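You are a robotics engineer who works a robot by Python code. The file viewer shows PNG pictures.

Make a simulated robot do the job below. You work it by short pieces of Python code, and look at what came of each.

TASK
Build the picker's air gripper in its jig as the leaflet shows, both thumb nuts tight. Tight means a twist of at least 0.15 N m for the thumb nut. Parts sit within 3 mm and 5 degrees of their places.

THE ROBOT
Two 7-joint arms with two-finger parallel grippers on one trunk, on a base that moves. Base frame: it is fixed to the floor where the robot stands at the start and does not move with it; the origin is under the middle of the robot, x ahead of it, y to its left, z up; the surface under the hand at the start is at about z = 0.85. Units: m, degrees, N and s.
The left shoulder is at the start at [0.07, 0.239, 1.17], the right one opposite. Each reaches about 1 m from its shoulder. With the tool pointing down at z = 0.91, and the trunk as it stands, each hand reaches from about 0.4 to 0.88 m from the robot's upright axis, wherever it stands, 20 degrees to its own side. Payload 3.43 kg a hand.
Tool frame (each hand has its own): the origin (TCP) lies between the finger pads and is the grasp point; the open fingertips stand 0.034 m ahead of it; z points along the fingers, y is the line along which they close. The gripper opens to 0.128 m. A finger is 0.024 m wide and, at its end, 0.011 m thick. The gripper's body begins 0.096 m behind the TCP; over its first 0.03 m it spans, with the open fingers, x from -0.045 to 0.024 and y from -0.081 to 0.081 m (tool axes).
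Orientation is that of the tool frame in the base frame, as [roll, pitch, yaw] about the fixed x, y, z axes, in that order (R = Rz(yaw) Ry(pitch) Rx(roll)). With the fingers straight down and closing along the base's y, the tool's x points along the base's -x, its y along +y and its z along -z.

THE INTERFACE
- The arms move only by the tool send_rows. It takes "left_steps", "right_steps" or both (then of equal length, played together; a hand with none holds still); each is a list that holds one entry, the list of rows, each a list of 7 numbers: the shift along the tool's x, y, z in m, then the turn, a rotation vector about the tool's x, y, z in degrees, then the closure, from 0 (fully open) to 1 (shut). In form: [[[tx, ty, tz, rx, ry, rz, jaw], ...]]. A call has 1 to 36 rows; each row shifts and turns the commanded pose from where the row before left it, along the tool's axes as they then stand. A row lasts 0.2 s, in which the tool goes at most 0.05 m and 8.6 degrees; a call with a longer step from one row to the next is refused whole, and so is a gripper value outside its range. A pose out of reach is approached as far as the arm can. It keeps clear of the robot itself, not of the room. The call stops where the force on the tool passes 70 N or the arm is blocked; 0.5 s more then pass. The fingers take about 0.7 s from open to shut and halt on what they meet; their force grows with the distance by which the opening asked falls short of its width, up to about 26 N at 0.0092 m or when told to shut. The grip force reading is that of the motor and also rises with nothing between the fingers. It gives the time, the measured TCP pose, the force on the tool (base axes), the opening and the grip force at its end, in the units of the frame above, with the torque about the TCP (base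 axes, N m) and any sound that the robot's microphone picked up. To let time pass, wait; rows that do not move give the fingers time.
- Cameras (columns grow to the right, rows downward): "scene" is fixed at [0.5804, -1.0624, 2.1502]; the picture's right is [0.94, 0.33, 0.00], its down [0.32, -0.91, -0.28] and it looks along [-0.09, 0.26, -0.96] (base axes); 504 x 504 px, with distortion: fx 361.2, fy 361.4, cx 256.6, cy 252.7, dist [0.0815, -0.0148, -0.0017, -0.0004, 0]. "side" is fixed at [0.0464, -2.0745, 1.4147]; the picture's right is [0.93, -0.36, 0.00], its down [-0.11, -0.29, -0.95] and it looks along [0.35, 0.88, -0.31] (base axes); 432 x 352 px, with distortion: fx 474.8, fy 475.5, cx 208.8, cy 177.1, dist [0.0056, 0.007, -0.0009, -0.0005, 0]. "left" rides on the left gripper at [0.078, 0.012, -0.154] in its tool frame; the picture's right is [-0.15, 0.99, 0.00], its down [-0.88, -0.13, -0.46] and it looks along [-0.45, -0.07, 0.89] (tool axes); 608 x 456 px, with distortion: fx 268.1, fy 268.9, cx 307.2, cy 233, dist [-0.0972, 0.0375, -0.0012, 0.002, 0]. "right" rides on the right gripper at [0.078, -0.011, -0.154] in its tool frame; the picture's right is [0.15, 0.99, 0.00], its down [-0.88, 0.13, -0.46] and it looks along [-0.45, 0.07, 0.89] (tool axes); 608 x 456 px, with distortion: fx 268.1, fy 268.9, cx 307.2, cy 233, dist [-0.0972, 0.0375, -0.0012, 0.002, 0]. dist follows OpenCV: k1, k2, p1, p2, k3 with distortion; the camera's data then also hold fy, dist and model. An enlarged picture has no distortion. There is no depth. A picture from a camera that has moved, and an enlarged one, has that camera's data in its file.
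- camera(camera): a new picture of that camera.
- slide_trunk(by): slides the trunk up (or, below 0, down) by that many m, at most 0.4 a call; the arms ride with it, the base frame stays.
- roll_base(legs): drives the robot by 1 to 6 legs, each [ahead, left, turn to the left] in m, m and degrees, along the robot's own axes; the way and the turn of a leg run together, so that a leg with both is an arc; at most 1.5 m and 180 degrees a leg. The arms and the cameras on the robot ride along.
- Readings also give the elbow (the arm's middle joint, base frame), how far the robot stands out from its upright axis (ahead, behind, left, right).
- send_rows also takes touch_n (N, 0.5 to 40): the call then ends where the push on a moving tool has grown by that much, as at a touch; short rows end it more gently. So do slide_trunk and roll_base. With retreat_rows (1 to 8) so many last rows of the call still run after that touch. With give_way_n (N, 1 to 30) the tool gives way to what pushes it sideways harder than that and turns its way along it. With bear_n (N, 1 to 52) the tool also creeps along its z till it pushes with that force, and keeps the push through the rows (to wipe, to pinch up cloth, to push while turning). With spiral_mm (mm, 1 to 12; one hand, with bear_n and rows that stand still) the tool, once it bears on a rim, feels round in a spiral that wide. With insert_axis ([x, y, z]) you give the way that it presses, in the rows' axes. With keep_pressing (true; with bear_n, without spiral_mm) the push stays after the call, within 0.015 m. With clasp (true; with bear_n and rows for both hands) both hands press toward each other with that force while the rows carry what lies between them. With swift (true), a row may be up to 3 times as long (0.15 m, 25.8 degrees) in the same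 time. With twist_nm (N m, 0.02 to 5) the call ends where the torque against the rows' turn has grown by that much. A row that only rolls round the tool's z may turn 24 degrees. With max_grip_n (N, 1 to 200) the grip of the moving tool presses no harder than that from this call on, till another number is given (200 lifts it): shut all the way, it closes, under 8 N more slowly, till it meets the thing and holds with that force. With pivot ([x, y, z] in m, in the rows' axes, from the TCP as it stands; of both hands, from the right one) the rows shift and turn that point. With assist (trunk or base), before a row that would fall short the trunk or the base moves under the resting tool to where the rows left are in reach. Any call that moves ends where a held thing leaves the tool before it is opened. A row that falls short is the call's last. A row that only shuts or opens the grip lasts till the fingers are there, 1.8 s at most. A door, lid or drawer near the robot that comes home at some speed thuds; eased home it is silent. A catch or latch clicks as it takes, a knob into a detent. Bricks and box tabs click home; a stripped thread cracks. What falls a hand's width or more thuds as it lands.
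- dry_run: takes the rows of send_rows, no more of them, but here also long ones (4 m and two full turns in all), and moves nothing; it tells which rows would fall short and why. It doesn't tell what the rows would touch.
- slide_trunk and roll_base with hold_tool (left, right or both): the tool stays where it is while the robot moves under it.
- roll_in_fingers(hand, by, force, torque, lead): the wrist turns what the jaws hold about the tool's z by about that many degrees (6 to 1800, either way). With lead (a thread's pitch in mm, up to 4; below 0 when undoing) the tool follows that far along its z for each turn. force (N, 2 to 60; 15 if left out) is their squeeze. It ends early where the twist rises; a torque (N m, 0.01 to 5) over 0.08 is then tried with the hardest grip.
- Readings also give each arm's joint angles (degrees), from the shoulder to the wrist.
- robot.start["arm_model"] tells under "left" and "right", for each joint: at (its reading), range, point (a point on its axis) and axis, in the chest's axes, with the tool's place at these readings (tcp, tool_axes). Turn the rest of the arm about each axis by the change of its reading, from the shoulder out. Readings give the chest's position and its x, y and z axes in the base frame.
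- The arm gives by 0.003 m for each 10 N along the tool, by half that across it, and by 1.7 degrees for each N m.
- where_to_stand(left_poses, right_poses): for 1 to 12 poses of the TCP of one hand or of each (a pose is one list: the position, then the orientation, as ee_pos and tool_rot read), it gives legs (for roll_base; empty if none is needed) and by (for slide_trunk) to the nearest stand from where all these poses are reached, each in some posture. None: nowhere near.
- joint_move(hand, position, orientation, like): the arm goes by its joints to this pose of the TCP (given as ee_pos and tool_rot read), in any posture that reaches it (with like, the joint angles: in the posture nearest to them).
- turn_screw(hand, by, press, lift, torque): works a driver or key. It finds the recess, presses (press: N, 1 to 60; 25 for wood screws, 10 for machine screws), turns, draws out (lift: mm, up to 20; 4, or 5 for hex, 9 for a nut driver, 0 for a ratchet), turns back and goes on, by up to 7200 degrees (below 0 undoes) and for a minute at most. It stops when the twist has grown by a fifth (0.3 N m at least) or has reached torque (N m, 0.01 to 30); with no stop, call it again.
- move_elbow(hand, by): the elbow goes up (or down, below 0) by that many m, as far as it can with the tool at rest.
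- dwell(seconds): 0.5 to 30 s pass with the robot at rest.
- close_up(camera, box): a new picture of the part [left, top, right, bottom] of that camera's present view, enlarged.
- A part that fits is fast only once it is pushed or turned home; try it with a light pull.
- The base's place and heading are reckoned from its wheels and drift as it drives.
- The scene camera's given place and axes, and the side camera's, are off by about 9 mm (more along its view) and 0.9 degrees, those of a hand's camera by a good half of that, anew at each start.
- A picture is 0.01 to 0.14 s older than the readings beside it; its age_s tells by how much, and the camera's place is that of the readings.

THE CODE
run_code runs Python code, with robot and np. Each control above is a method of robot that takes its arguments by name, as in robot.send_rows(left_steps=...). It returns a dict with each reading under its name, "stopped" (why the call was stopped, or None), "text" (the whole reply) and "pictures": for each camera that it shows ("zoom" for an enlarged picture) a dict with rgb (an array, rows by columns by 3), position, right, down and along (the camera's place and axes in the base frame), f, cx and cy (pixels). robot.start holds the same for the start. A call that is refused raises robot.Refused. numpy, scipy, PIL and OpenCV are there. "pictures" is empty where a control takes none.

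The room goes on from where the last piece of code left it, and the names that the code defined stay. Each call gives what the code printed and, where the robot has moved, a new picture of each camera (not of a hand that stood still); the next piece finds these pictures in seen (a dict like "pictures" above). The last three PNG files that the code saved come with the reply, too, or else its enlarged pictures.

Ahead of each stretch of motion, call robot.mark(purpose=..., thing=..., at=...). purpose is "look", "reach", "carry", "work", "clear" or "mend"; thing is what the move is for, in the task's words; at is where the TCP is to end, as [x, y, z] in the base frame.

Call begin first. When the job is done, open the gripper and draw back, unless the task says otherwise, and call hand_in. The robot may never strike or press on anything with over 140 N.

Request:
begin()

```text
The code runs in /workdir/runs/start0.
time: 0.0
left_ee_pos: [0.5888, -0.0627, 1.0963]
left_tool_rot: [179.9, -0.1, 179.9]
left_force: [0.5, -0.6, -0.1]
left_ft_torque: [0.0, 0.0, -0.04]
left_finger_gap: 0.1279
left_gripper_force: 0.1
left_joint angles: [102.1, 6.5, -81.7, 83.3, -79.1, 100.7, -101.3]
left_elbow: [0.489, 0.2599, 1.2664]
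right_ee_pos: [0.3734, -0.4289, 1.1877]
right_tool_rot: [179.9, -0.1, 180.0]
right_force: [0.3, 0.0, -0.3]
right_ft_torque: [0.02, 0.01, 0.01]
right_finger_gap: 0.128
right_gripper_force: 0.1
right_joint angles: [1.4, 116.4, 24.7, 121.8, -54.0, 95.8, -140.7]
right_elbow: [0.0972, -0.6201, 1.3733]
trunk travel left (down, up): [-0.65, 0.29]
robot x, y, heading: [0.0023, -0.0007, 0.1]
stands out: [0.635, 0.299, 0.323, 0.707]
chest position: [0.0047, -0.0015, 1.1695]
chest axes: [[1.0, 0.0, -0.0034], [0.0, 1.0, 0.0019], [0.0034, -0.0019, 1.0]]
at 0 s; pictures: scene, right, left, side
```

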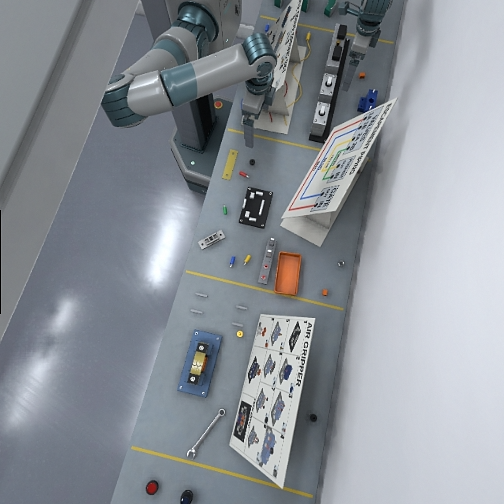

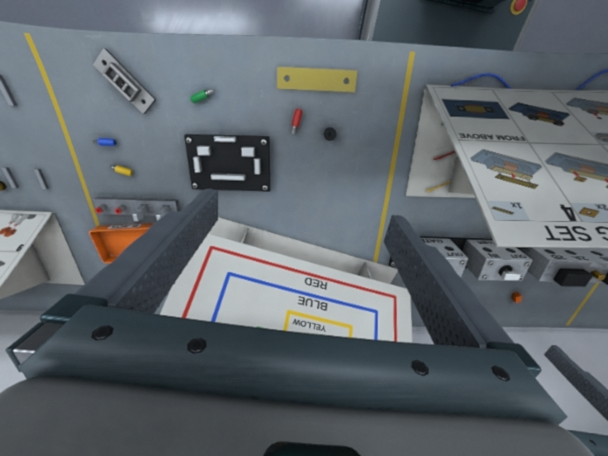

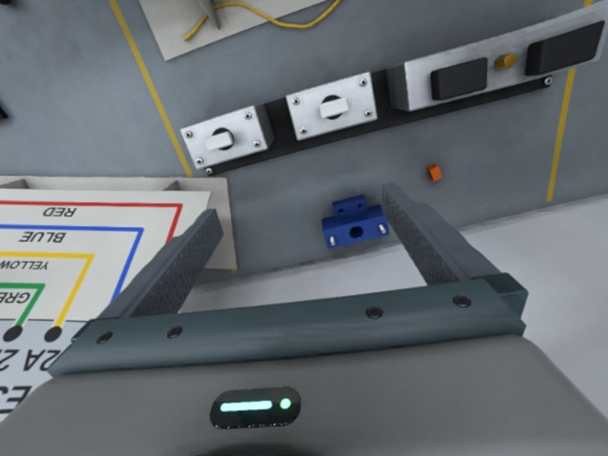

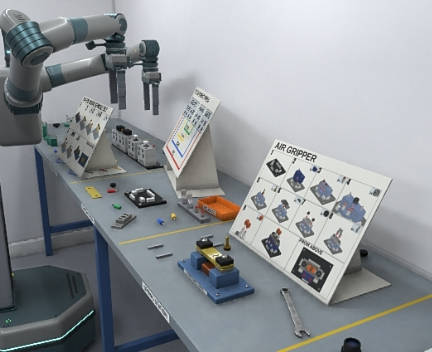

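```python
from PIL import Image
import cv2
def sv(name, r, k='zoom', sc=1):
    im = r['pictures'][k]['rgb'] if 'pictures' in r else r['rgb']
    im = Image.fromarray(np.asarray(im))
    if sc!=1: im = im.resize((int(im.width*sc), int(im.height*sc)), Image.LANCZOS)
    im.save(name); print(name, im.size)
r = robot.close_up(camera='side', box=[225,130,400,305]); sv('a.png', r, sc=2)
print({k:v for k,v in r['pictures']['zoom'].items() if k!='rgb'})
r = robot.close_up(camera='scene', box=[170,305,350,495]); sv('b.png', r, sc=2)
r = robot.close_up(camera='scene', box=[180,140,360,320]); sv('c.png', r, sc=2)
print(robot.start.keys())
print(robot.start['arm_model'])
```

```text
a.png (864, 698)
{'position': array([ 0.0464, -2.0745,  1.4147]), 'right': array([ 0.931, -0.365,  0.   ]), 'down': array([-0.1136, -0.2899, -0.9503]), 'along': array([ 0.3469,  0.8847, -0.3114]), 'f': 949.2, 'cx': 8.7, 'cy': 93.8, 'age_s': 0.053}
b.png (1008, 1008)
c.png (1008, 1008)
dict_keys(['stopped', 'text', 'time', 'left_ee_pos', 'left_tool_rot', 'left_force', 'left_ft_torque', 'left_finger_gap', 'left_gripper_force', 'left_joint angles', 'left_elbow', 'right_ee_pos', 'right_tool_rot', 'right_force', 'right_ft_torque', 'right_finger_gap', 'right_gripper_force', 'right_joint angles', 'right_elbow', 'trunk travel left (down, up)', 'robot x, y, heading', 'stands out', 'chest position', 'chest axes', 'pictures', 'arm_model'])
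{'left': {'at': [102.13, 6.52, -81.72, 83.31, -79.08, 100.73, -101.3], 'range': [[-66.0, 170.0], [-23.0, 147.0], [-147.0, 147.0], [2.0, 144.0], [-164.0, 164.0], [-115.0, 115.0], [-172.0, 172.0]], 'point': [[0.0661, 0.1655, 0.0003], [0.0661, 0.2417, 0.0001], [0.1908, 0.2563, 0.0273], [0.4845, 0.2584, 0.0963], [0.5363, 0.1621, 0.123], [0.5801, -0.0583, 0.1665], [0.5804, -0.0585, 0.1115]], 'axis': [[0.0, -1.0, 0.0019], [-0.2134, 0.0019, 0.977], [-0.9707, -0.1139, -0.2118], [0.2271, -0.1448, -0.963], [-0.1915, 0.9629, -0.19], [0.9806, 0.196, 0.005], [-0.0057, 0.0028, 1.0]], 'slides': [False, False, False, False, False, False, False], 'tcp': [0.5814, -0.059, -0.0695], 'tool_axes': [[-1.0, 0.0, -0.0057], [0.0, 1.0, -0.0028], [0.0057, -0.0028, -1.0]]}, 'right': {'at': [1.42, 116.4, 24.71, 121.81, -53.96, 95.84, -140.74], 'range': [[-66.0, 170.0], [-23.0, 147.0], [-147.0, 147.0], [2.0, 144.0], [-164.0, 164.0], [-115.0, 115.0], [-172.0, 172.0]], 'point': [[0.0661, -0.1611, 0.0009], [0.0661, -0.2372, 0.001], [0.0645, -0.3522, 0.0584], [0.09, -0.6145, 0.2052], [0.188, -0.5682, 0.2357], [0.3641, -0.4239, 0.2596], [0.3644, -0.4241, 0.2046]], 'axis': [[0.0, -1.0, 0.0019], [-0.9996, 0.0, -0.0281], [-0.0125, -0.8948, 0.4462], [-0.4407, 0.4055, 0.8009], [0.7694, 0.6303, 0.1042], [-0.6332, 0.7739, -0.0056], [0.0055, -0.0028, -1.0]], 'slides': [False, False, False, False, False, False, False], 'tcp': [0.3654, -0.4246, 0.0236], 'tool_axes': [[-1.0, -0.0006, -0.0055], [-0.0006, 1.0, -0.0028], [0.0055, -0.0028, -1.0]]}}
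at 0 s; pictures: a.png, b.png, c.png
```

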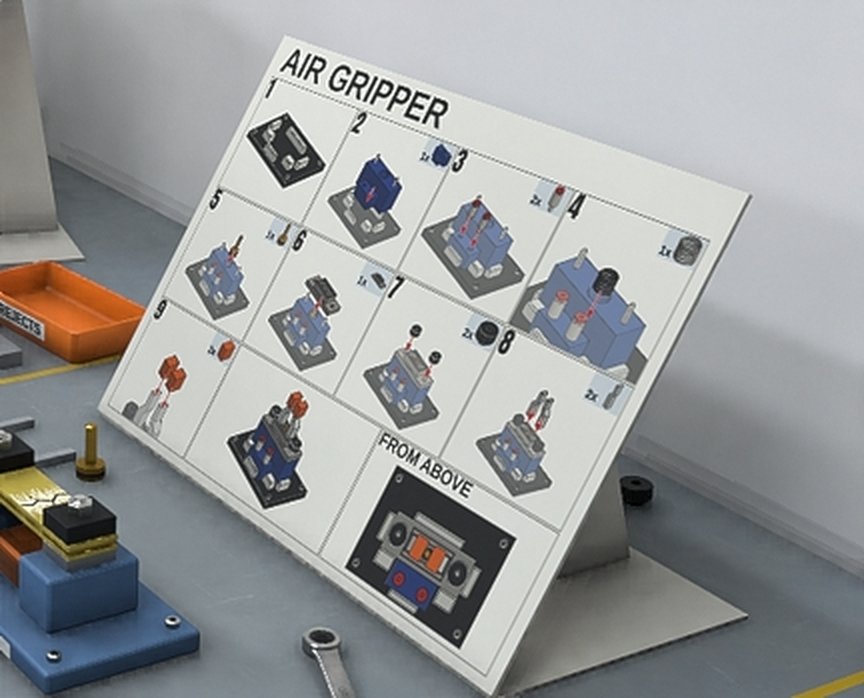

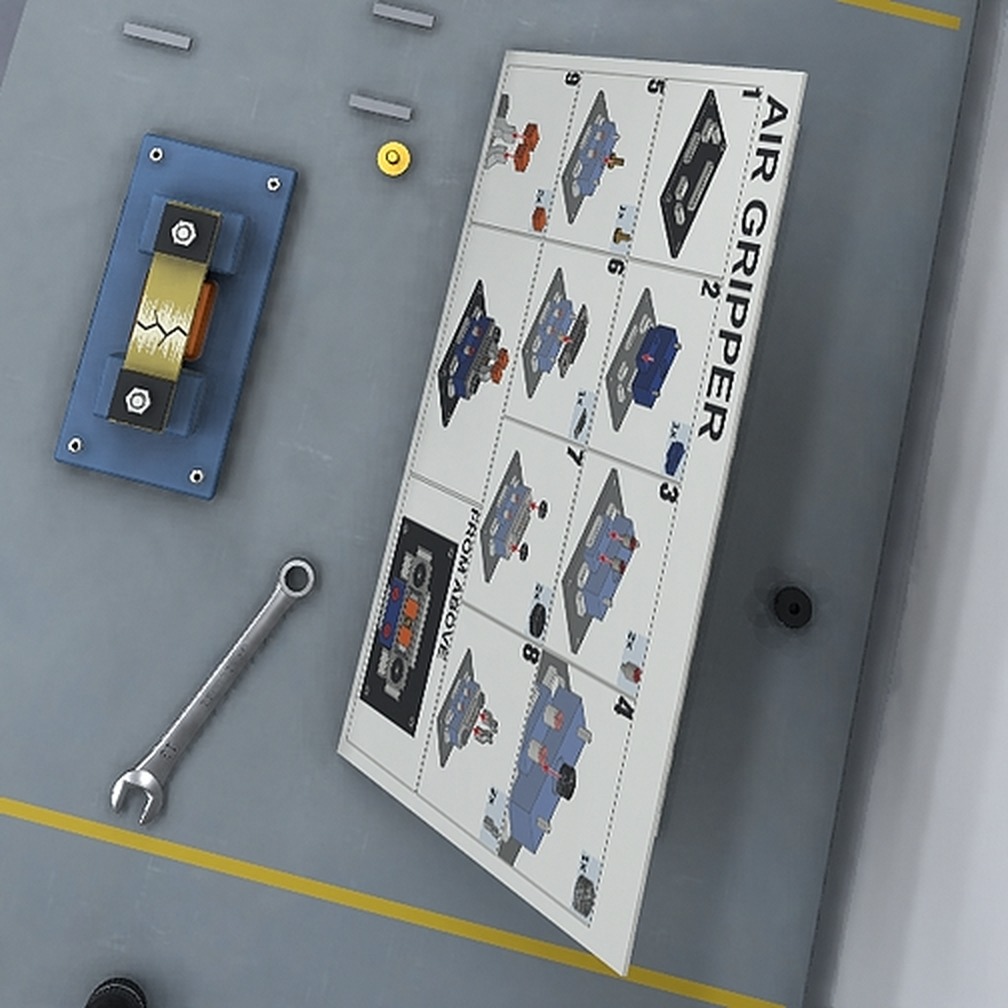

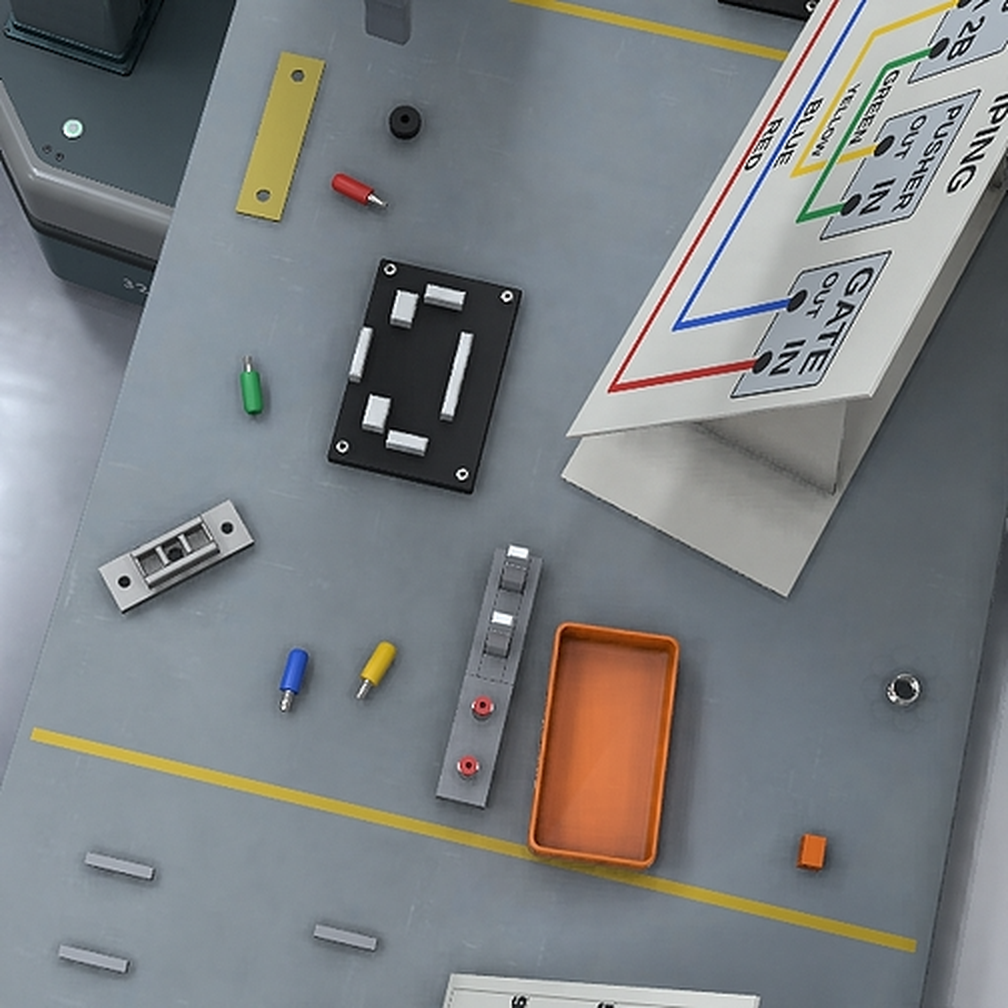

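```python
def zoom(cam, box, name=None, sc=2):
    r = robot.close_up(camera=cam, box=list(box))
    p = r['pictures']['zoom']
    if name: sv(name, p, sc=sc)
    return p
zoom('side',[262,150,334,209],'a.png',2.5)
zoom('side',[310,165,382,224],'b.png',2.5)
zoom('side',[240,185,312,244],'c.png',2.5)
```

```text
a.png (1080, 872)
b.png (1080, 872)
c.png (1080, 872)
at 0 s; pictures: a.png, b.png, c.png
```

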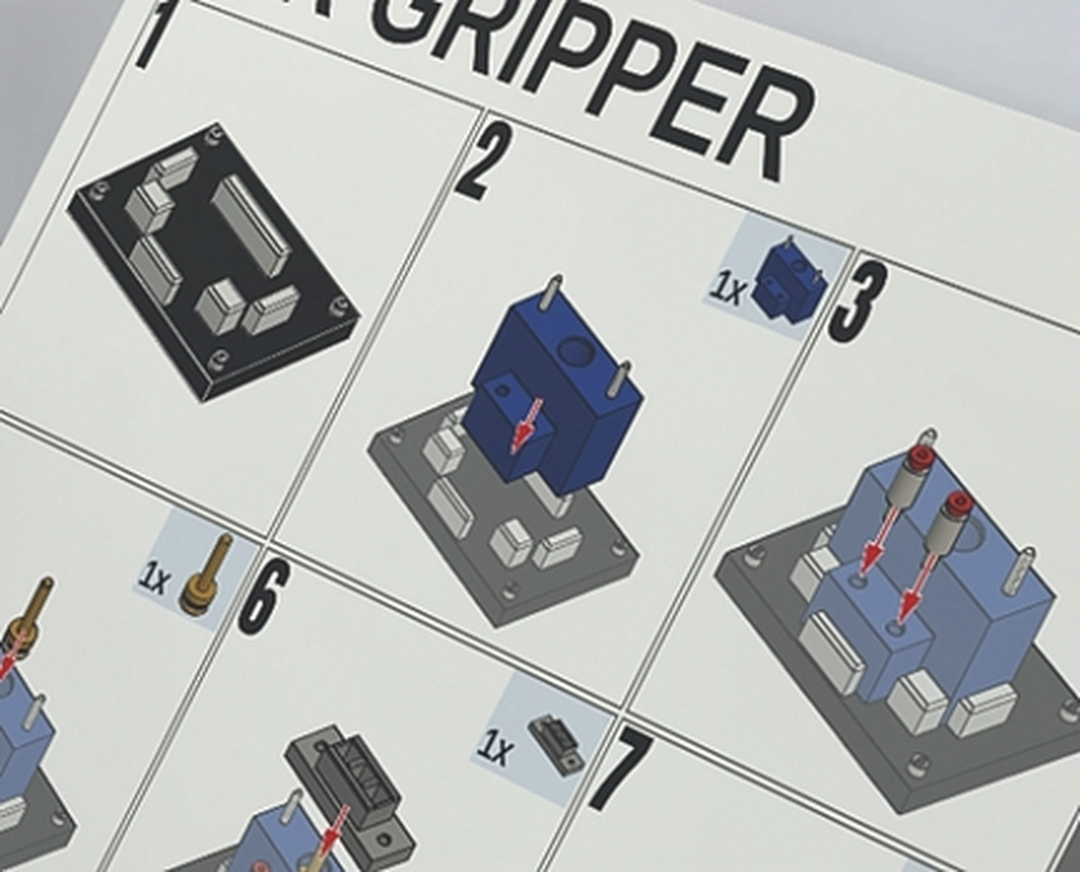

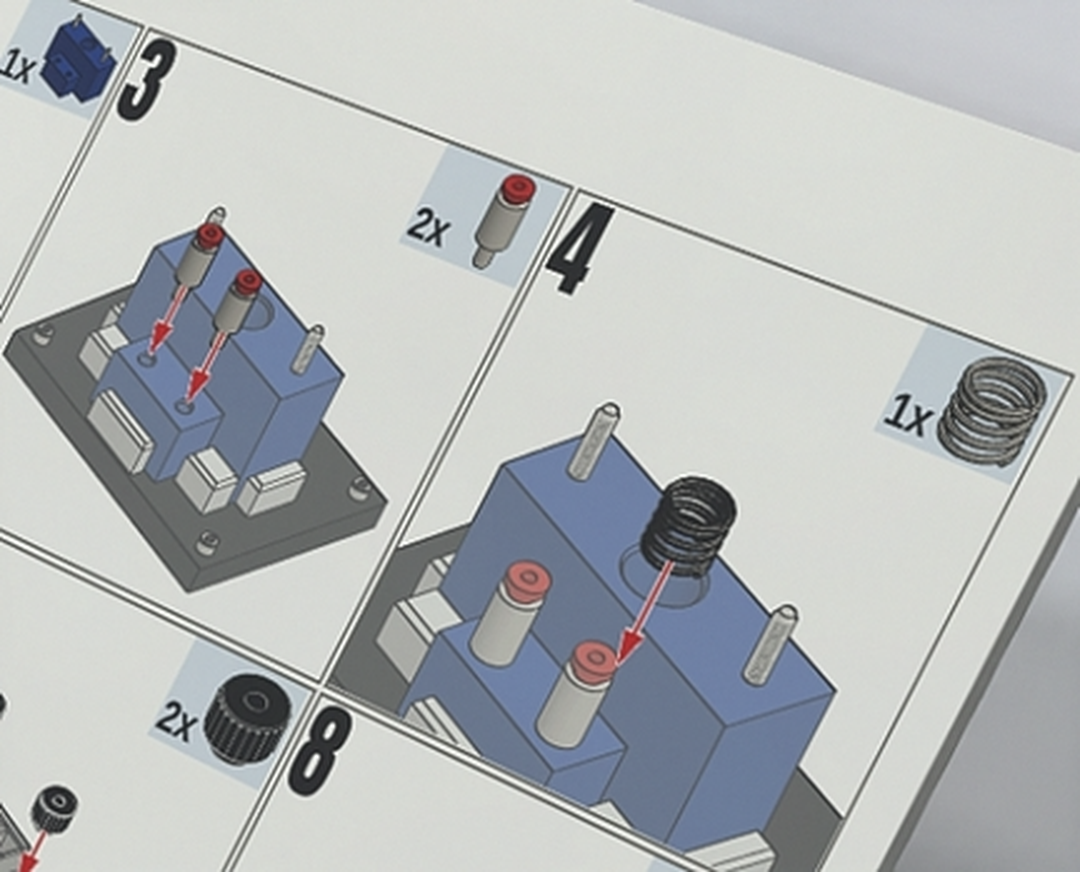

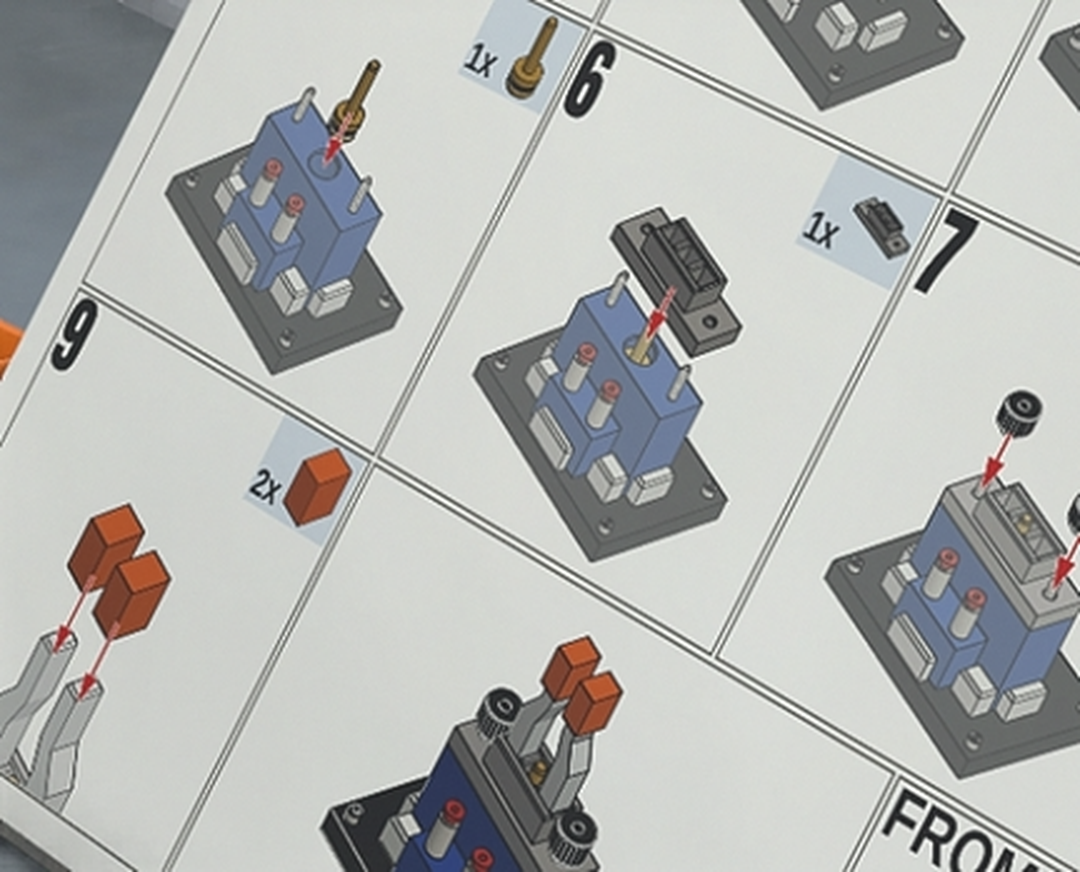

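```python
zoom('side',[290,200,362,259],'a.png',2.5)
zoom('side',[280,240,352,299],'b.png',2.5)
zoom('side',[230,210,302,269],'c.png',2.5)
```

```text
a.png (1080, 872)
b.png (1080, 872)
c.png (1080, 872)
at 0 s; pictures: a.png, b.png, c.png
```

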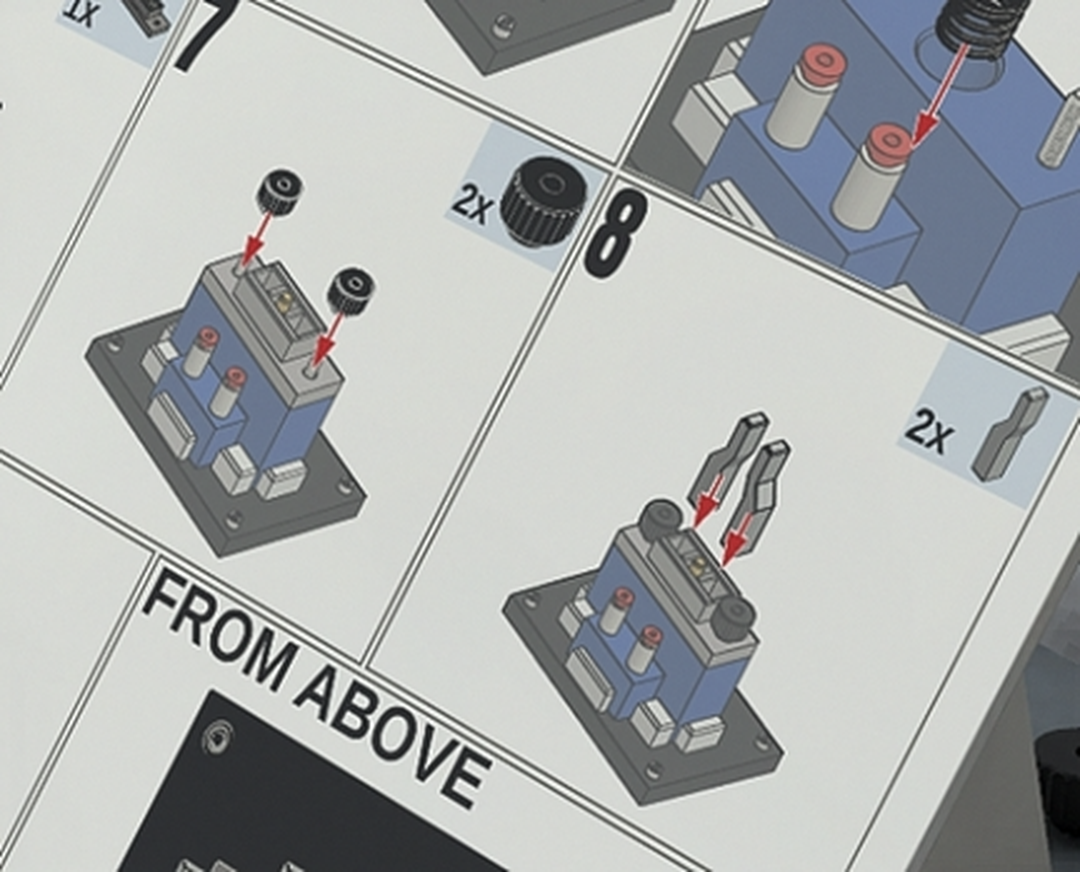

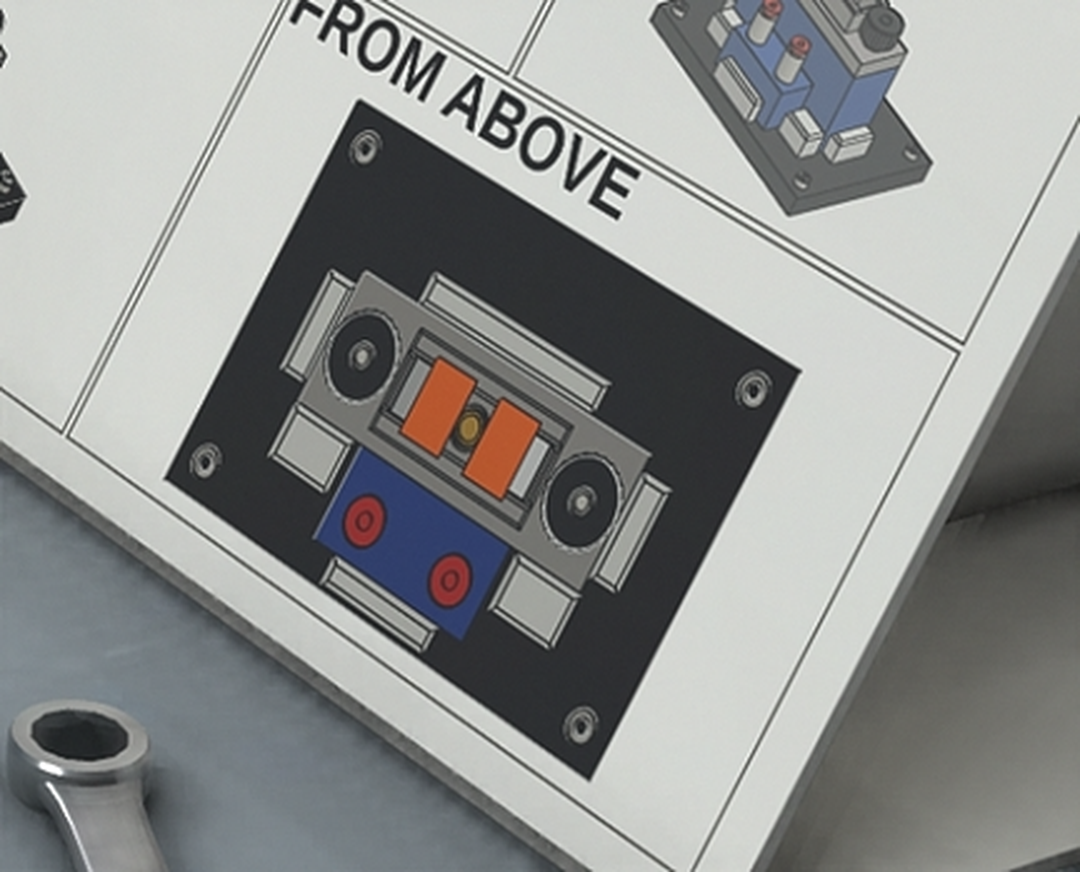

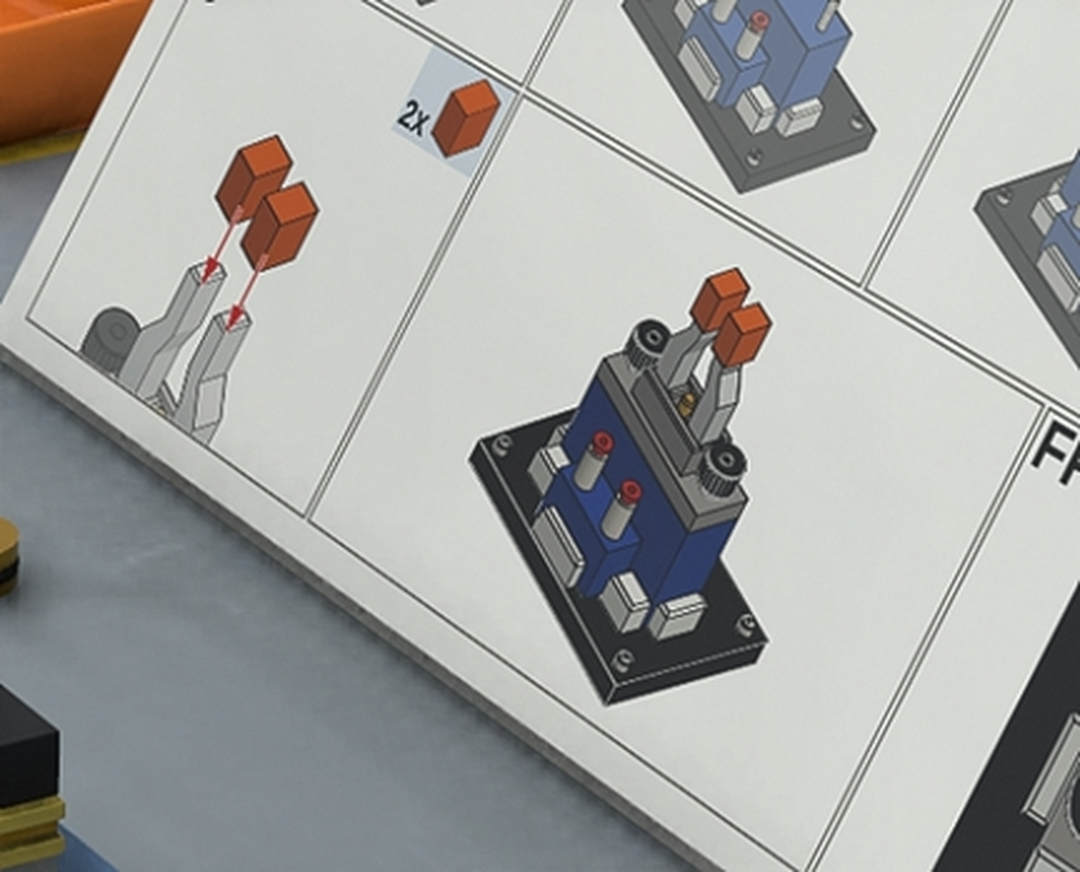

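```python
zoom('side',[165,175,237,234],'a.png',2.5)
zoom('side',[100,175,172,234],'b.png',2.5)
zoom('scene',[310,0,410,130],'c.png',2)
```

```text
a.png (1080, 872)
b.png (1080, 872)
c.png (1008, 1008)
at 0 s; pictures: a.png, b.png, c.png
```

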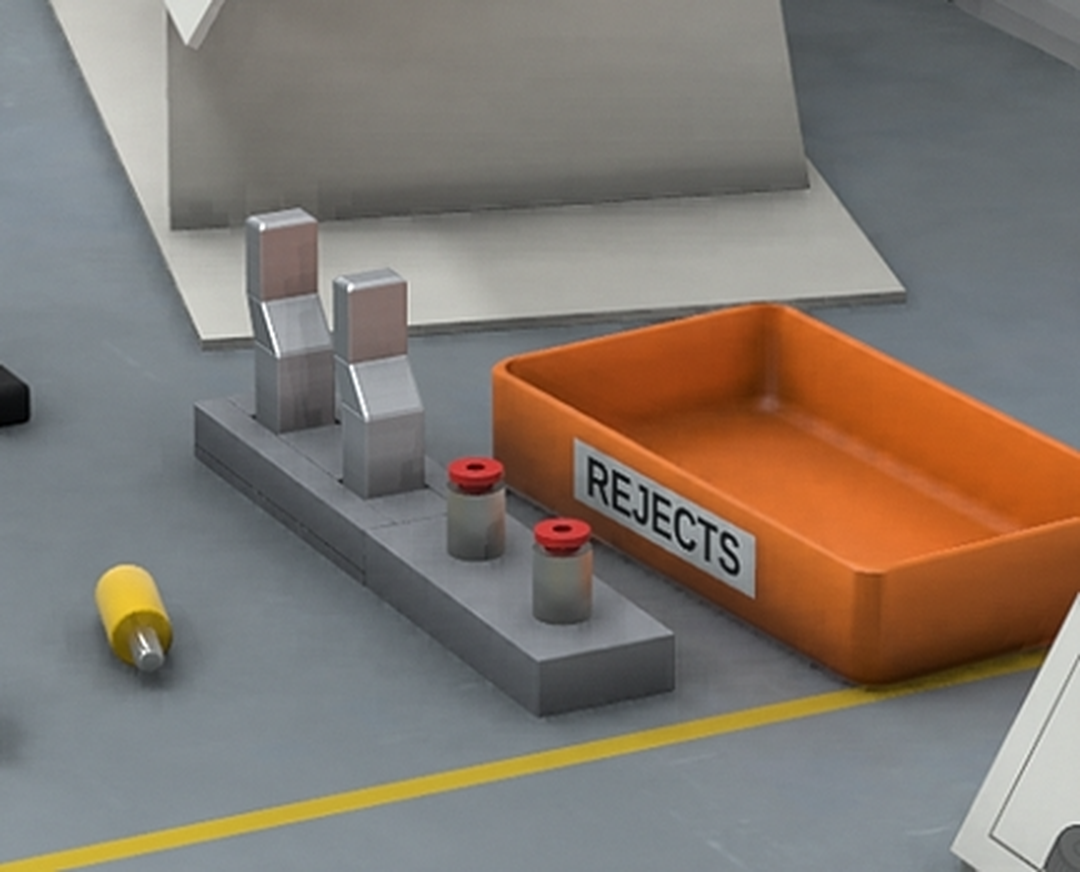

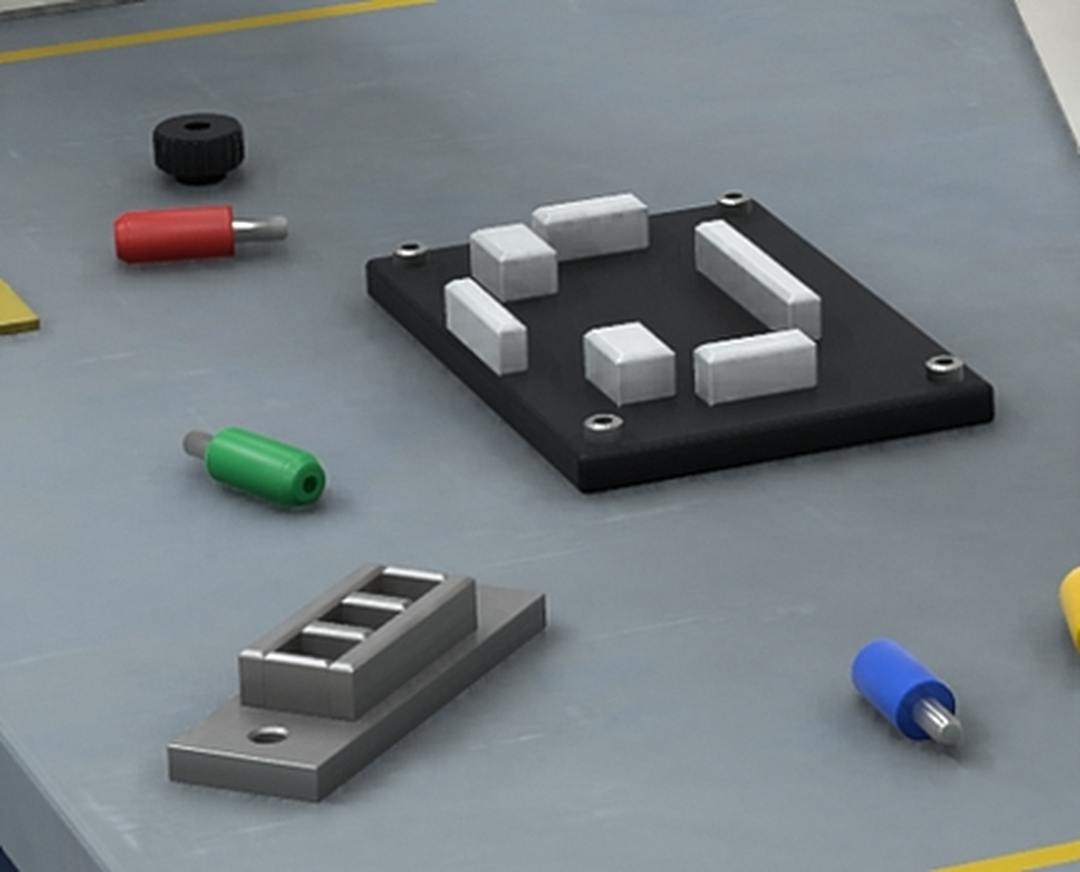

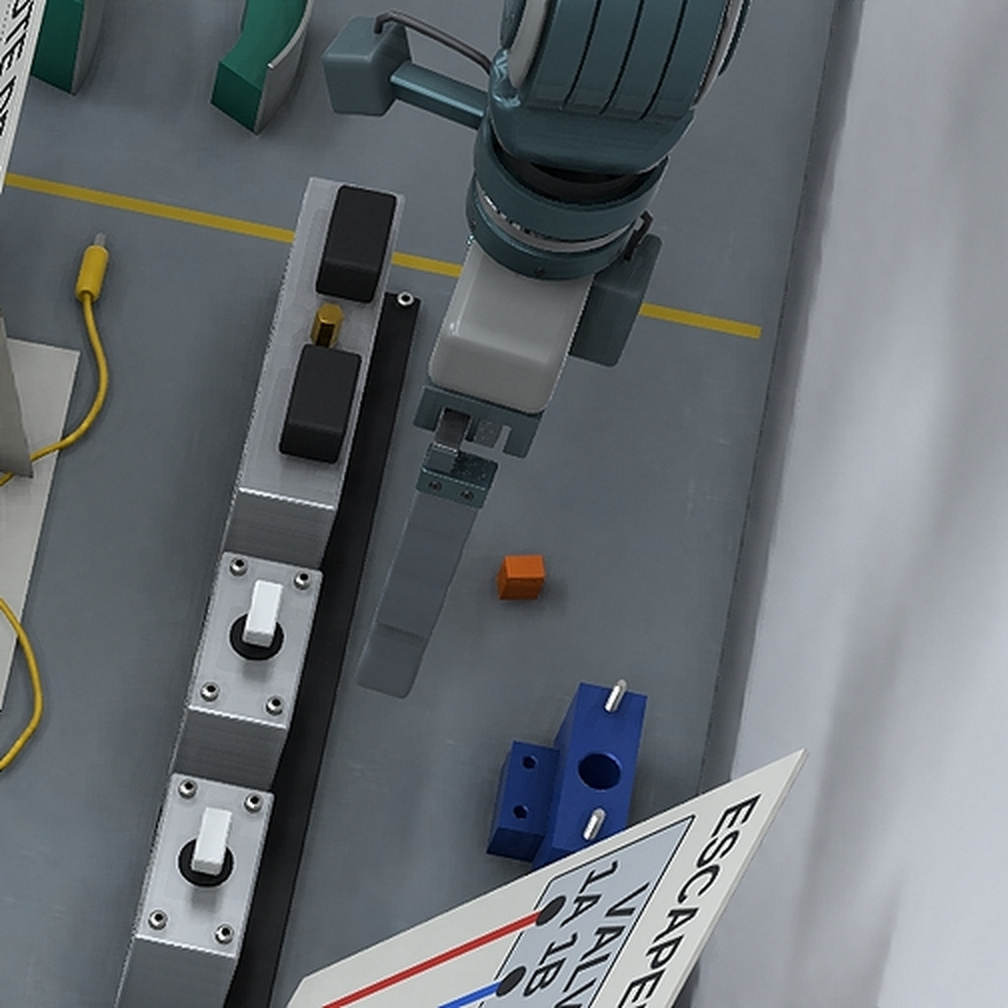

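```python
zoom('left',[300,150,452,264],'a.png',2)
zoom('right',[170,115,290,205],'b.png',2)
zoom('right',[75,170,195,260],'c.png',2)
for k in robot.start['pictures']:
    print(k,{kk:v for kk,v in robot.start['pictures'][k].items() if kk!='rgb'})
```

```text
a.png (1216, 908)
b.png (1216, 908)
c.png (1216, 908)
scene {'position': array([ 0.5804, -1.0624,  2.1502]), 'right': array([0.9433, 0.3321, 0.    ]), 'down': array([ 0.3189, -0.9059, -0.2785]), 'along': array([-0.0925,  0.2627, -0.9604]), 'f': 361.2, 'cx': 256.6, 'cy': 252.7, 'fy': 361.4, 'dist': array([ 0.0815, -0.0148, -0.0017, -0.0004,  0.    ]), 'model': 'radial', 'age_s': 0.028}
right {'position': array([ 0.2986, -0.4408,  1.3417]), 'right': array([-0.1484,  0.9889,  0.0016]), 'down': array([0.881 , 0.1315, 0.4545]), 'along': array([ 0.4493,  0.0688, -0.8907]), 'f': 268.1, 'cx': 307.2, 'cy': 233.0, 'fy': 268.9, 'dist': array([-0.0972,  0.0375, -0.0012,  0.002 ,  0.    ]), 'model': 'radial', 'age_s': 0.02}
left {'position': array([ 0.5105, -0.0495,  1.2501]), 'right': array([1.450e-01, 9.894e-01, 7.000e-04]), 'down': array([ 0.8798, -0.1293,  0.4575]), 'along': array([ 0.4527, -0.0657, -0.8893]), 'f': 268.1, 'cx': 307.2, 'cy': 233.0, 'fy': 268.9, 'dist': array([-0.0972,  0.0375, -0.0012,  0.002 ,  0.    ]), 'model': 'radial', 'age_s': 0.047}
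side {'position': array([ 0.0464, -2.0745,  1.4147]), 'right': array([ 0.931, -0.365,  0.   ]), 'down': array([-0.1136, -0.2899, -0.9503]), 'along': array([ 0.3469,  0.8847, -0.3114]), 'f': 474.8, 'cx': 208.8, 'cy': 177.1, 'fy': 475.5, 'dist': array([ 0.0056,  0.007 , -0.0009, -0.0005,  0.    ]), 'model': 'radial', 'age_s': 0.053}
at 0 s; pictures: a.png, b.png, c.png
```

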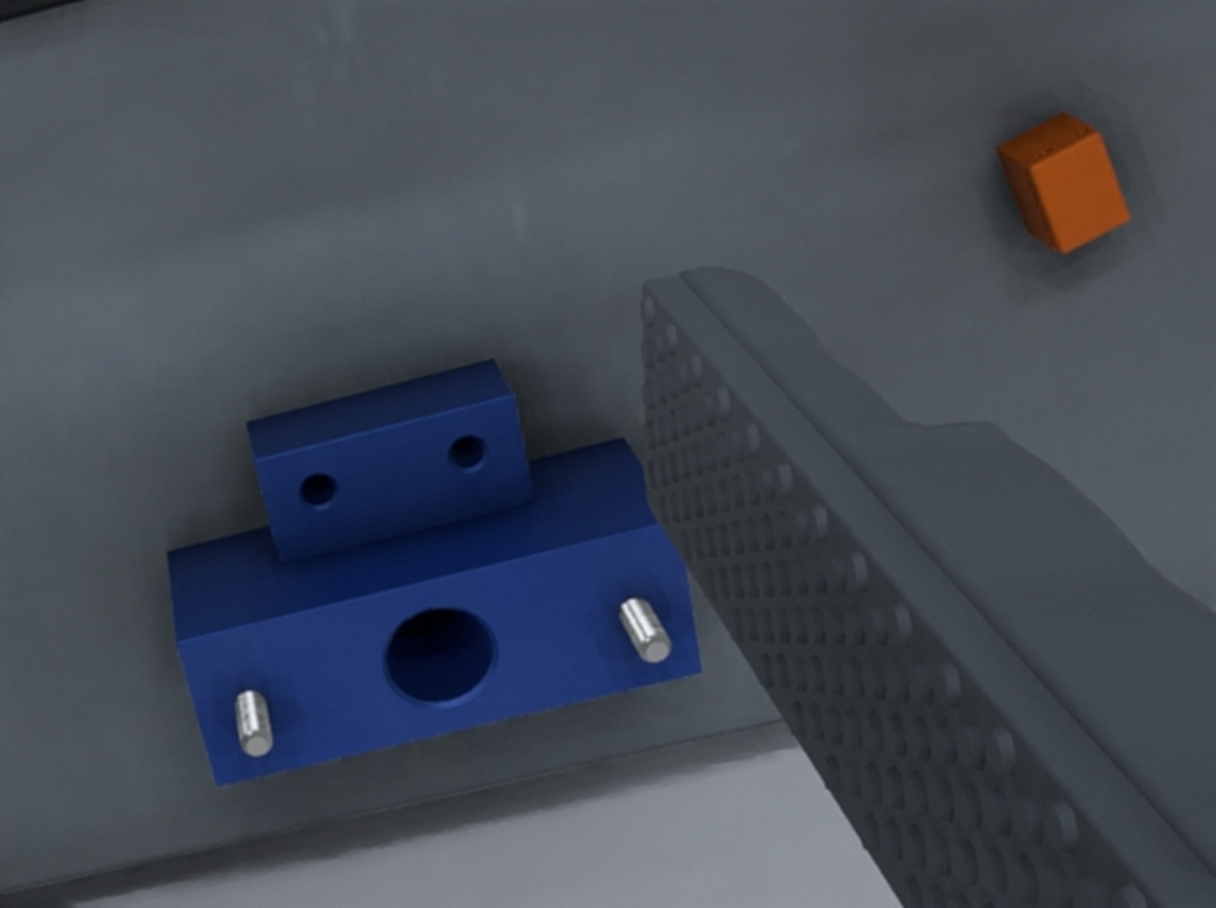

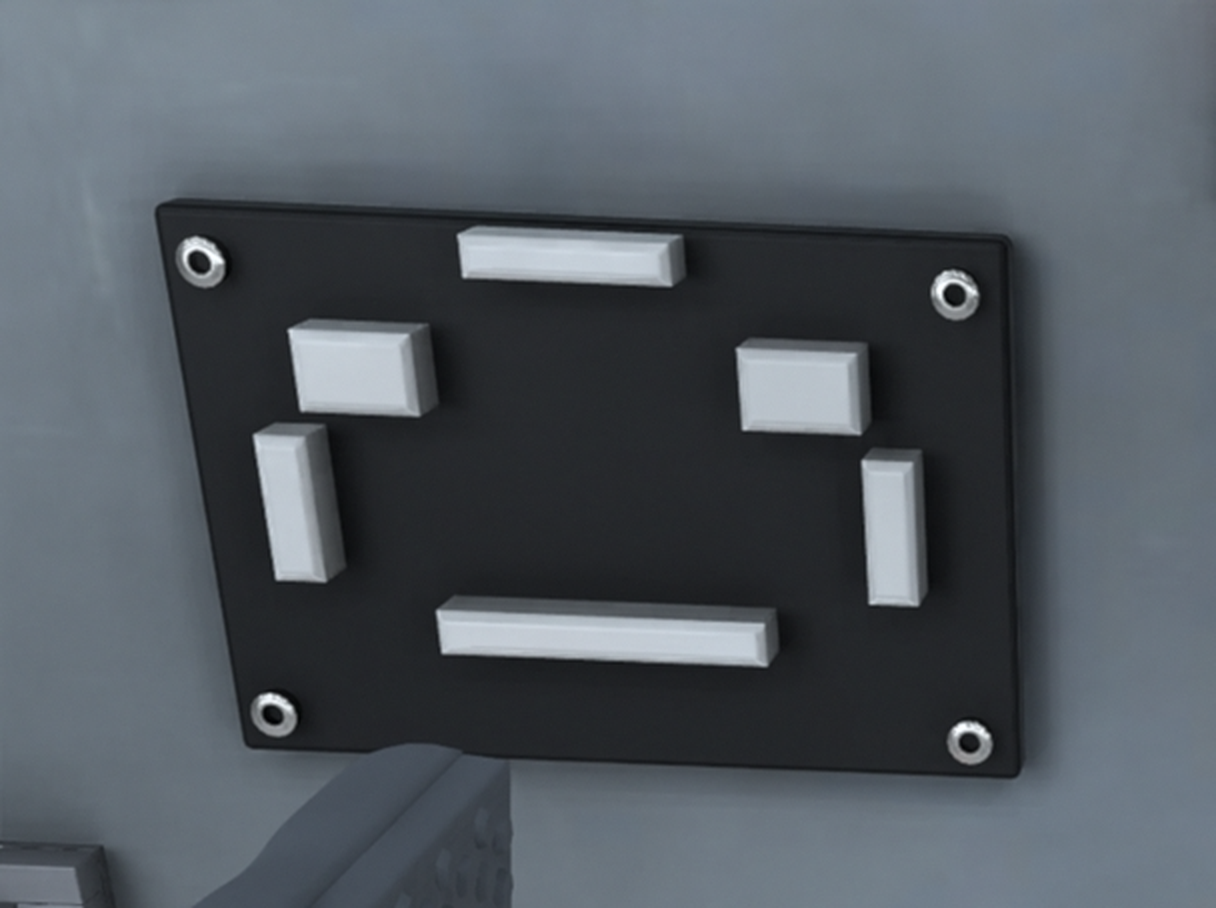

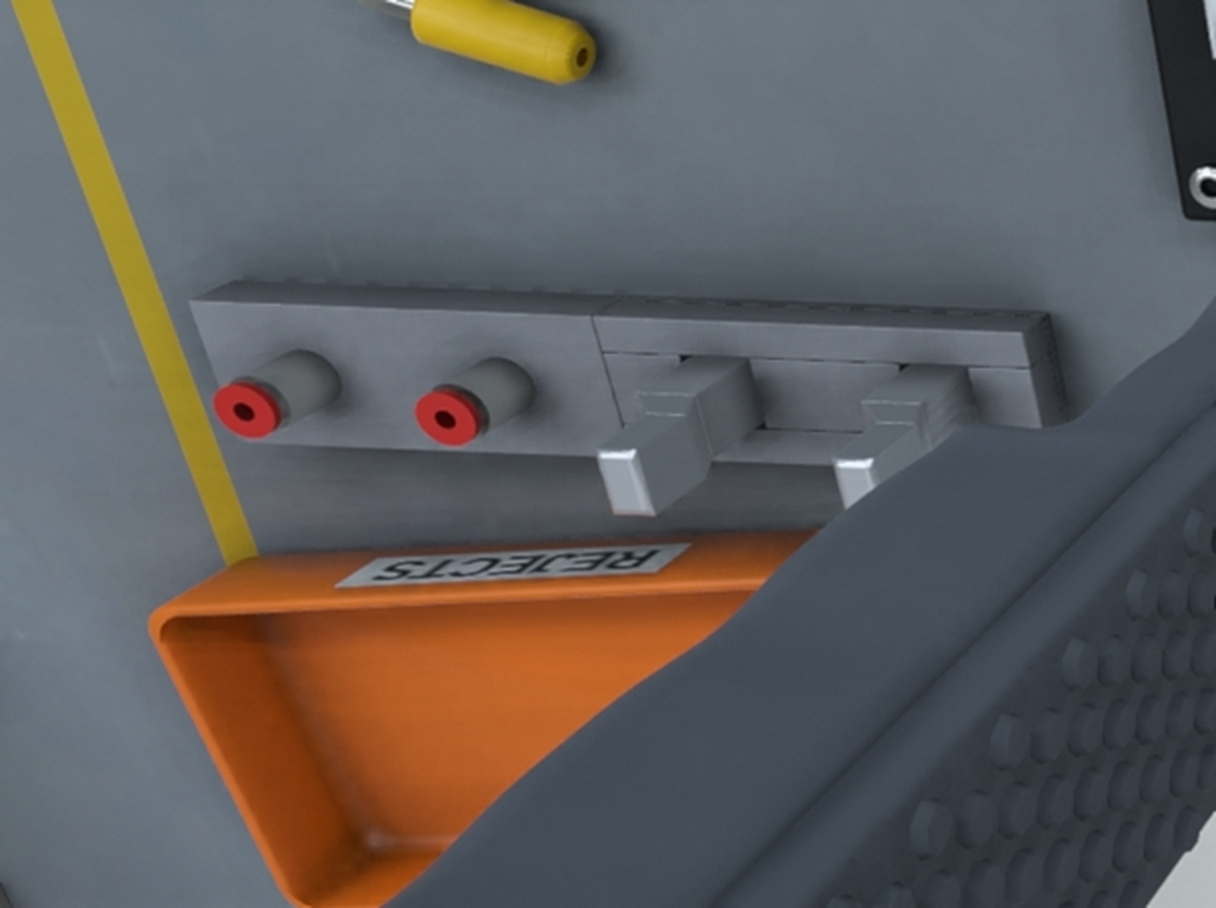

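```python
from scipy.spatial.transform import Rotation as Rot
from scipy.optimize import least_squares
np.set_printoptions(precision=4, suppress=True, linewidth=150)
def camR(p):
    M = np.array([p['right'],p['down'],p['along']],float).T
    u,s,vt = np.linalg.svd(M); return u@vt
def nrm(p,uv):
    u,v = uv
    if 'dist' in p and p.get('dist') is not None:
        K = np.array([[p['f'],0,p['cx']],[0,p.get('fy',p['f']),p['cy']],[0,0,1]])
        x = cv2.undistortPointsIter(np.array([[[u,v]]],float),K,np.array(p['dist'],float),None,None,(cv2.TERM_CRITERIA_COUNT|cv2.TERM_CRITERIA_EPS,50,1e-9))[0,0]
        return np.array([x[0],x[1],1.])
    return np.array([(u-p['cx'])/p['f'],(v-p['cy'])/p.get('fy',p['f']),1.])
def ray(p,uv):
    d = camR(p)@nrm(p,uv); return np.array(p['position'],float), d/np.linalg.norm(d)
def onz(p,uv,z):
    o,d = ray(p,uv); return o+d*(z-o[2])/d[2]
def proj(p,X):
    c = camR(p).T@(np.array(X,float)-p['position'])
    x,y = c[0]/c[2],c[1]/c[2]
    if 'dist' in p and p.get('dist') is not None:
        k1,k2,p1,p2,k3 = p['dist']; r2=x*x+y*y; s=1+k1*r2+k2*r2*r2+k3*r2**3
        x,y = x*s+2*p1*x*y+p2*(r2+2*x*x), y*s+p1*(r2+2*y*y)+2*p2*x*y
    return np.array([p['f']*x+p['cx'],p.get('fy',p['f'])*y+p['cy']])
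def tri(rays):
    A=np.zeros((3,3));b=np.zeros(3)
    for o,d in rays:
        M=np.eye(3)-np.outer(d,d);A+=M;b+=M@o
    X=np.linalg.solve(A,b)
    return X,[round(1000*np.linalg.norm(np.cross(X-o,d)),1) for o,d in rays]
P0 = robot.start['pictures']; S=P0['scene']; SD=P0['side']
for n,uv,z in [('jig',(256,207),.86),('nut1',(252,162),.86),('nut2',(313.5,418),.86),('cover',(211.5,239),.86),('fit1',(266,266),.885),('fit2',(263.6,276.7),.885),('jaw1',(272.5,238.7),.91),('jaw2',(269.6,250.5),.91),('spring',(341,263),.86),('pad1',(325,292),.87),('pad2',(362.5,74),.87),('piston',(240,333),.86),('body',(372,99),.9),
   ('bench front a',(186,271),.85),('bench back a',(344,309),.85),('bench front b',(132,448),.85),('bench back b',(312,497),.85),('front c',(227,130),.85),('back c',(392,43),.85)]:
    print(n,onz(S,uv,z))
# boards
print('AG board TL',tri([ray(S,(314,318)),ray(SD,(276,139))]))
print('AG board TR',tri([ray(S,(281.5,489)),ray(SD,(392,179))]))
print('AG board BL',tri([ray(S,(260,314)),ray(SD,(229,232))]))
print('AG board BR',tri([ray(S,(230,447)),ray(SD,(328,304))]))
print('ESC TL',tri([ray(S,(397,97)),ray(SD,(196,87))]))
print('ESC TR',tri([ray(S,(335,211)),ray(SD,(220,99))]))
print('ESC BR',tri([ray(S,(281,218)),ray(SD,(178,178))]))
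sv('a.png',SD,sc=2.5); sv('b.png',S,sc=2.2)
```

```text
jig [ 0.3931 -0.5374  0.86  ]
nut1 [ 0.314  -0.3609  0.86  ]
nut2 [ 0.8151 -1.174   0.86  ]
cover [ 0.2787 -0.7153  0.86  ]
fit1 [ 0.5071 -0.7522  0.885 ]
fit2 [ 0.5119 -0.7923  0.885 ]
jaw1 [ 0.4977 -0.6544  0.91  ]
jaw2 [ 0.5022 -0.7     0.91  ]
spring [ 0.7617 -0.6438  0.86  ]
pad1 [ 0.7357 -0.7689  0.87  ]
pad2 [0.6171 0.1678 0.87  ]
piston [ 0.4983 -1.0033  0.86  ]
body [0.6838 0.0374 0.9   ]
bench front a [ 0.2333 -0.8593  0.85  ]
bench back a [ 0.8186 -0.8005  0.85  ]
bench front b [ 0.2973 -1.4447  0.85  ]
bench back b [ 0.8729 -1.3834  0.85  ]
front c [ 0.1665 -0.2526  0.85  ]
back c [0.6947 0.3765 0.85  ]
AG board TL (array([ 0.705 , -0.9063,  1.0944]), [np.float64(5.9), np.float64(5.9)])
AG board TR (array([ 0.7441, -1.3341,  1.1004]), [np.float64(4.2), np.float64(4.2)])
AG board BL (array([ 0.5509, -0.9204,  0.8361]), [np.float64(10.2), np.float64(10.2)])
AG board BR (array([ 0.5956, -1.3486,  0.8438]), [np.float64(7.2), np.float64(7.2)])
ESC TL (array([ 0.7387, -0.1518,  1.1491]), [np.float64(2.8), np.float64(2.8)])
ESC TR (array([ 0.662 , -0.5996,  1.1671]), [np.float64(2.9), np.float64(2.9)])
ESC BR (array([ 0.5105, -0.5684,  0.8985]), [np.float64(10.6), np.float64(10.6)])
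a.png (1080, 880)
b.png (1108, 1108)
at 0 s; pictures: a.png, b.png
```

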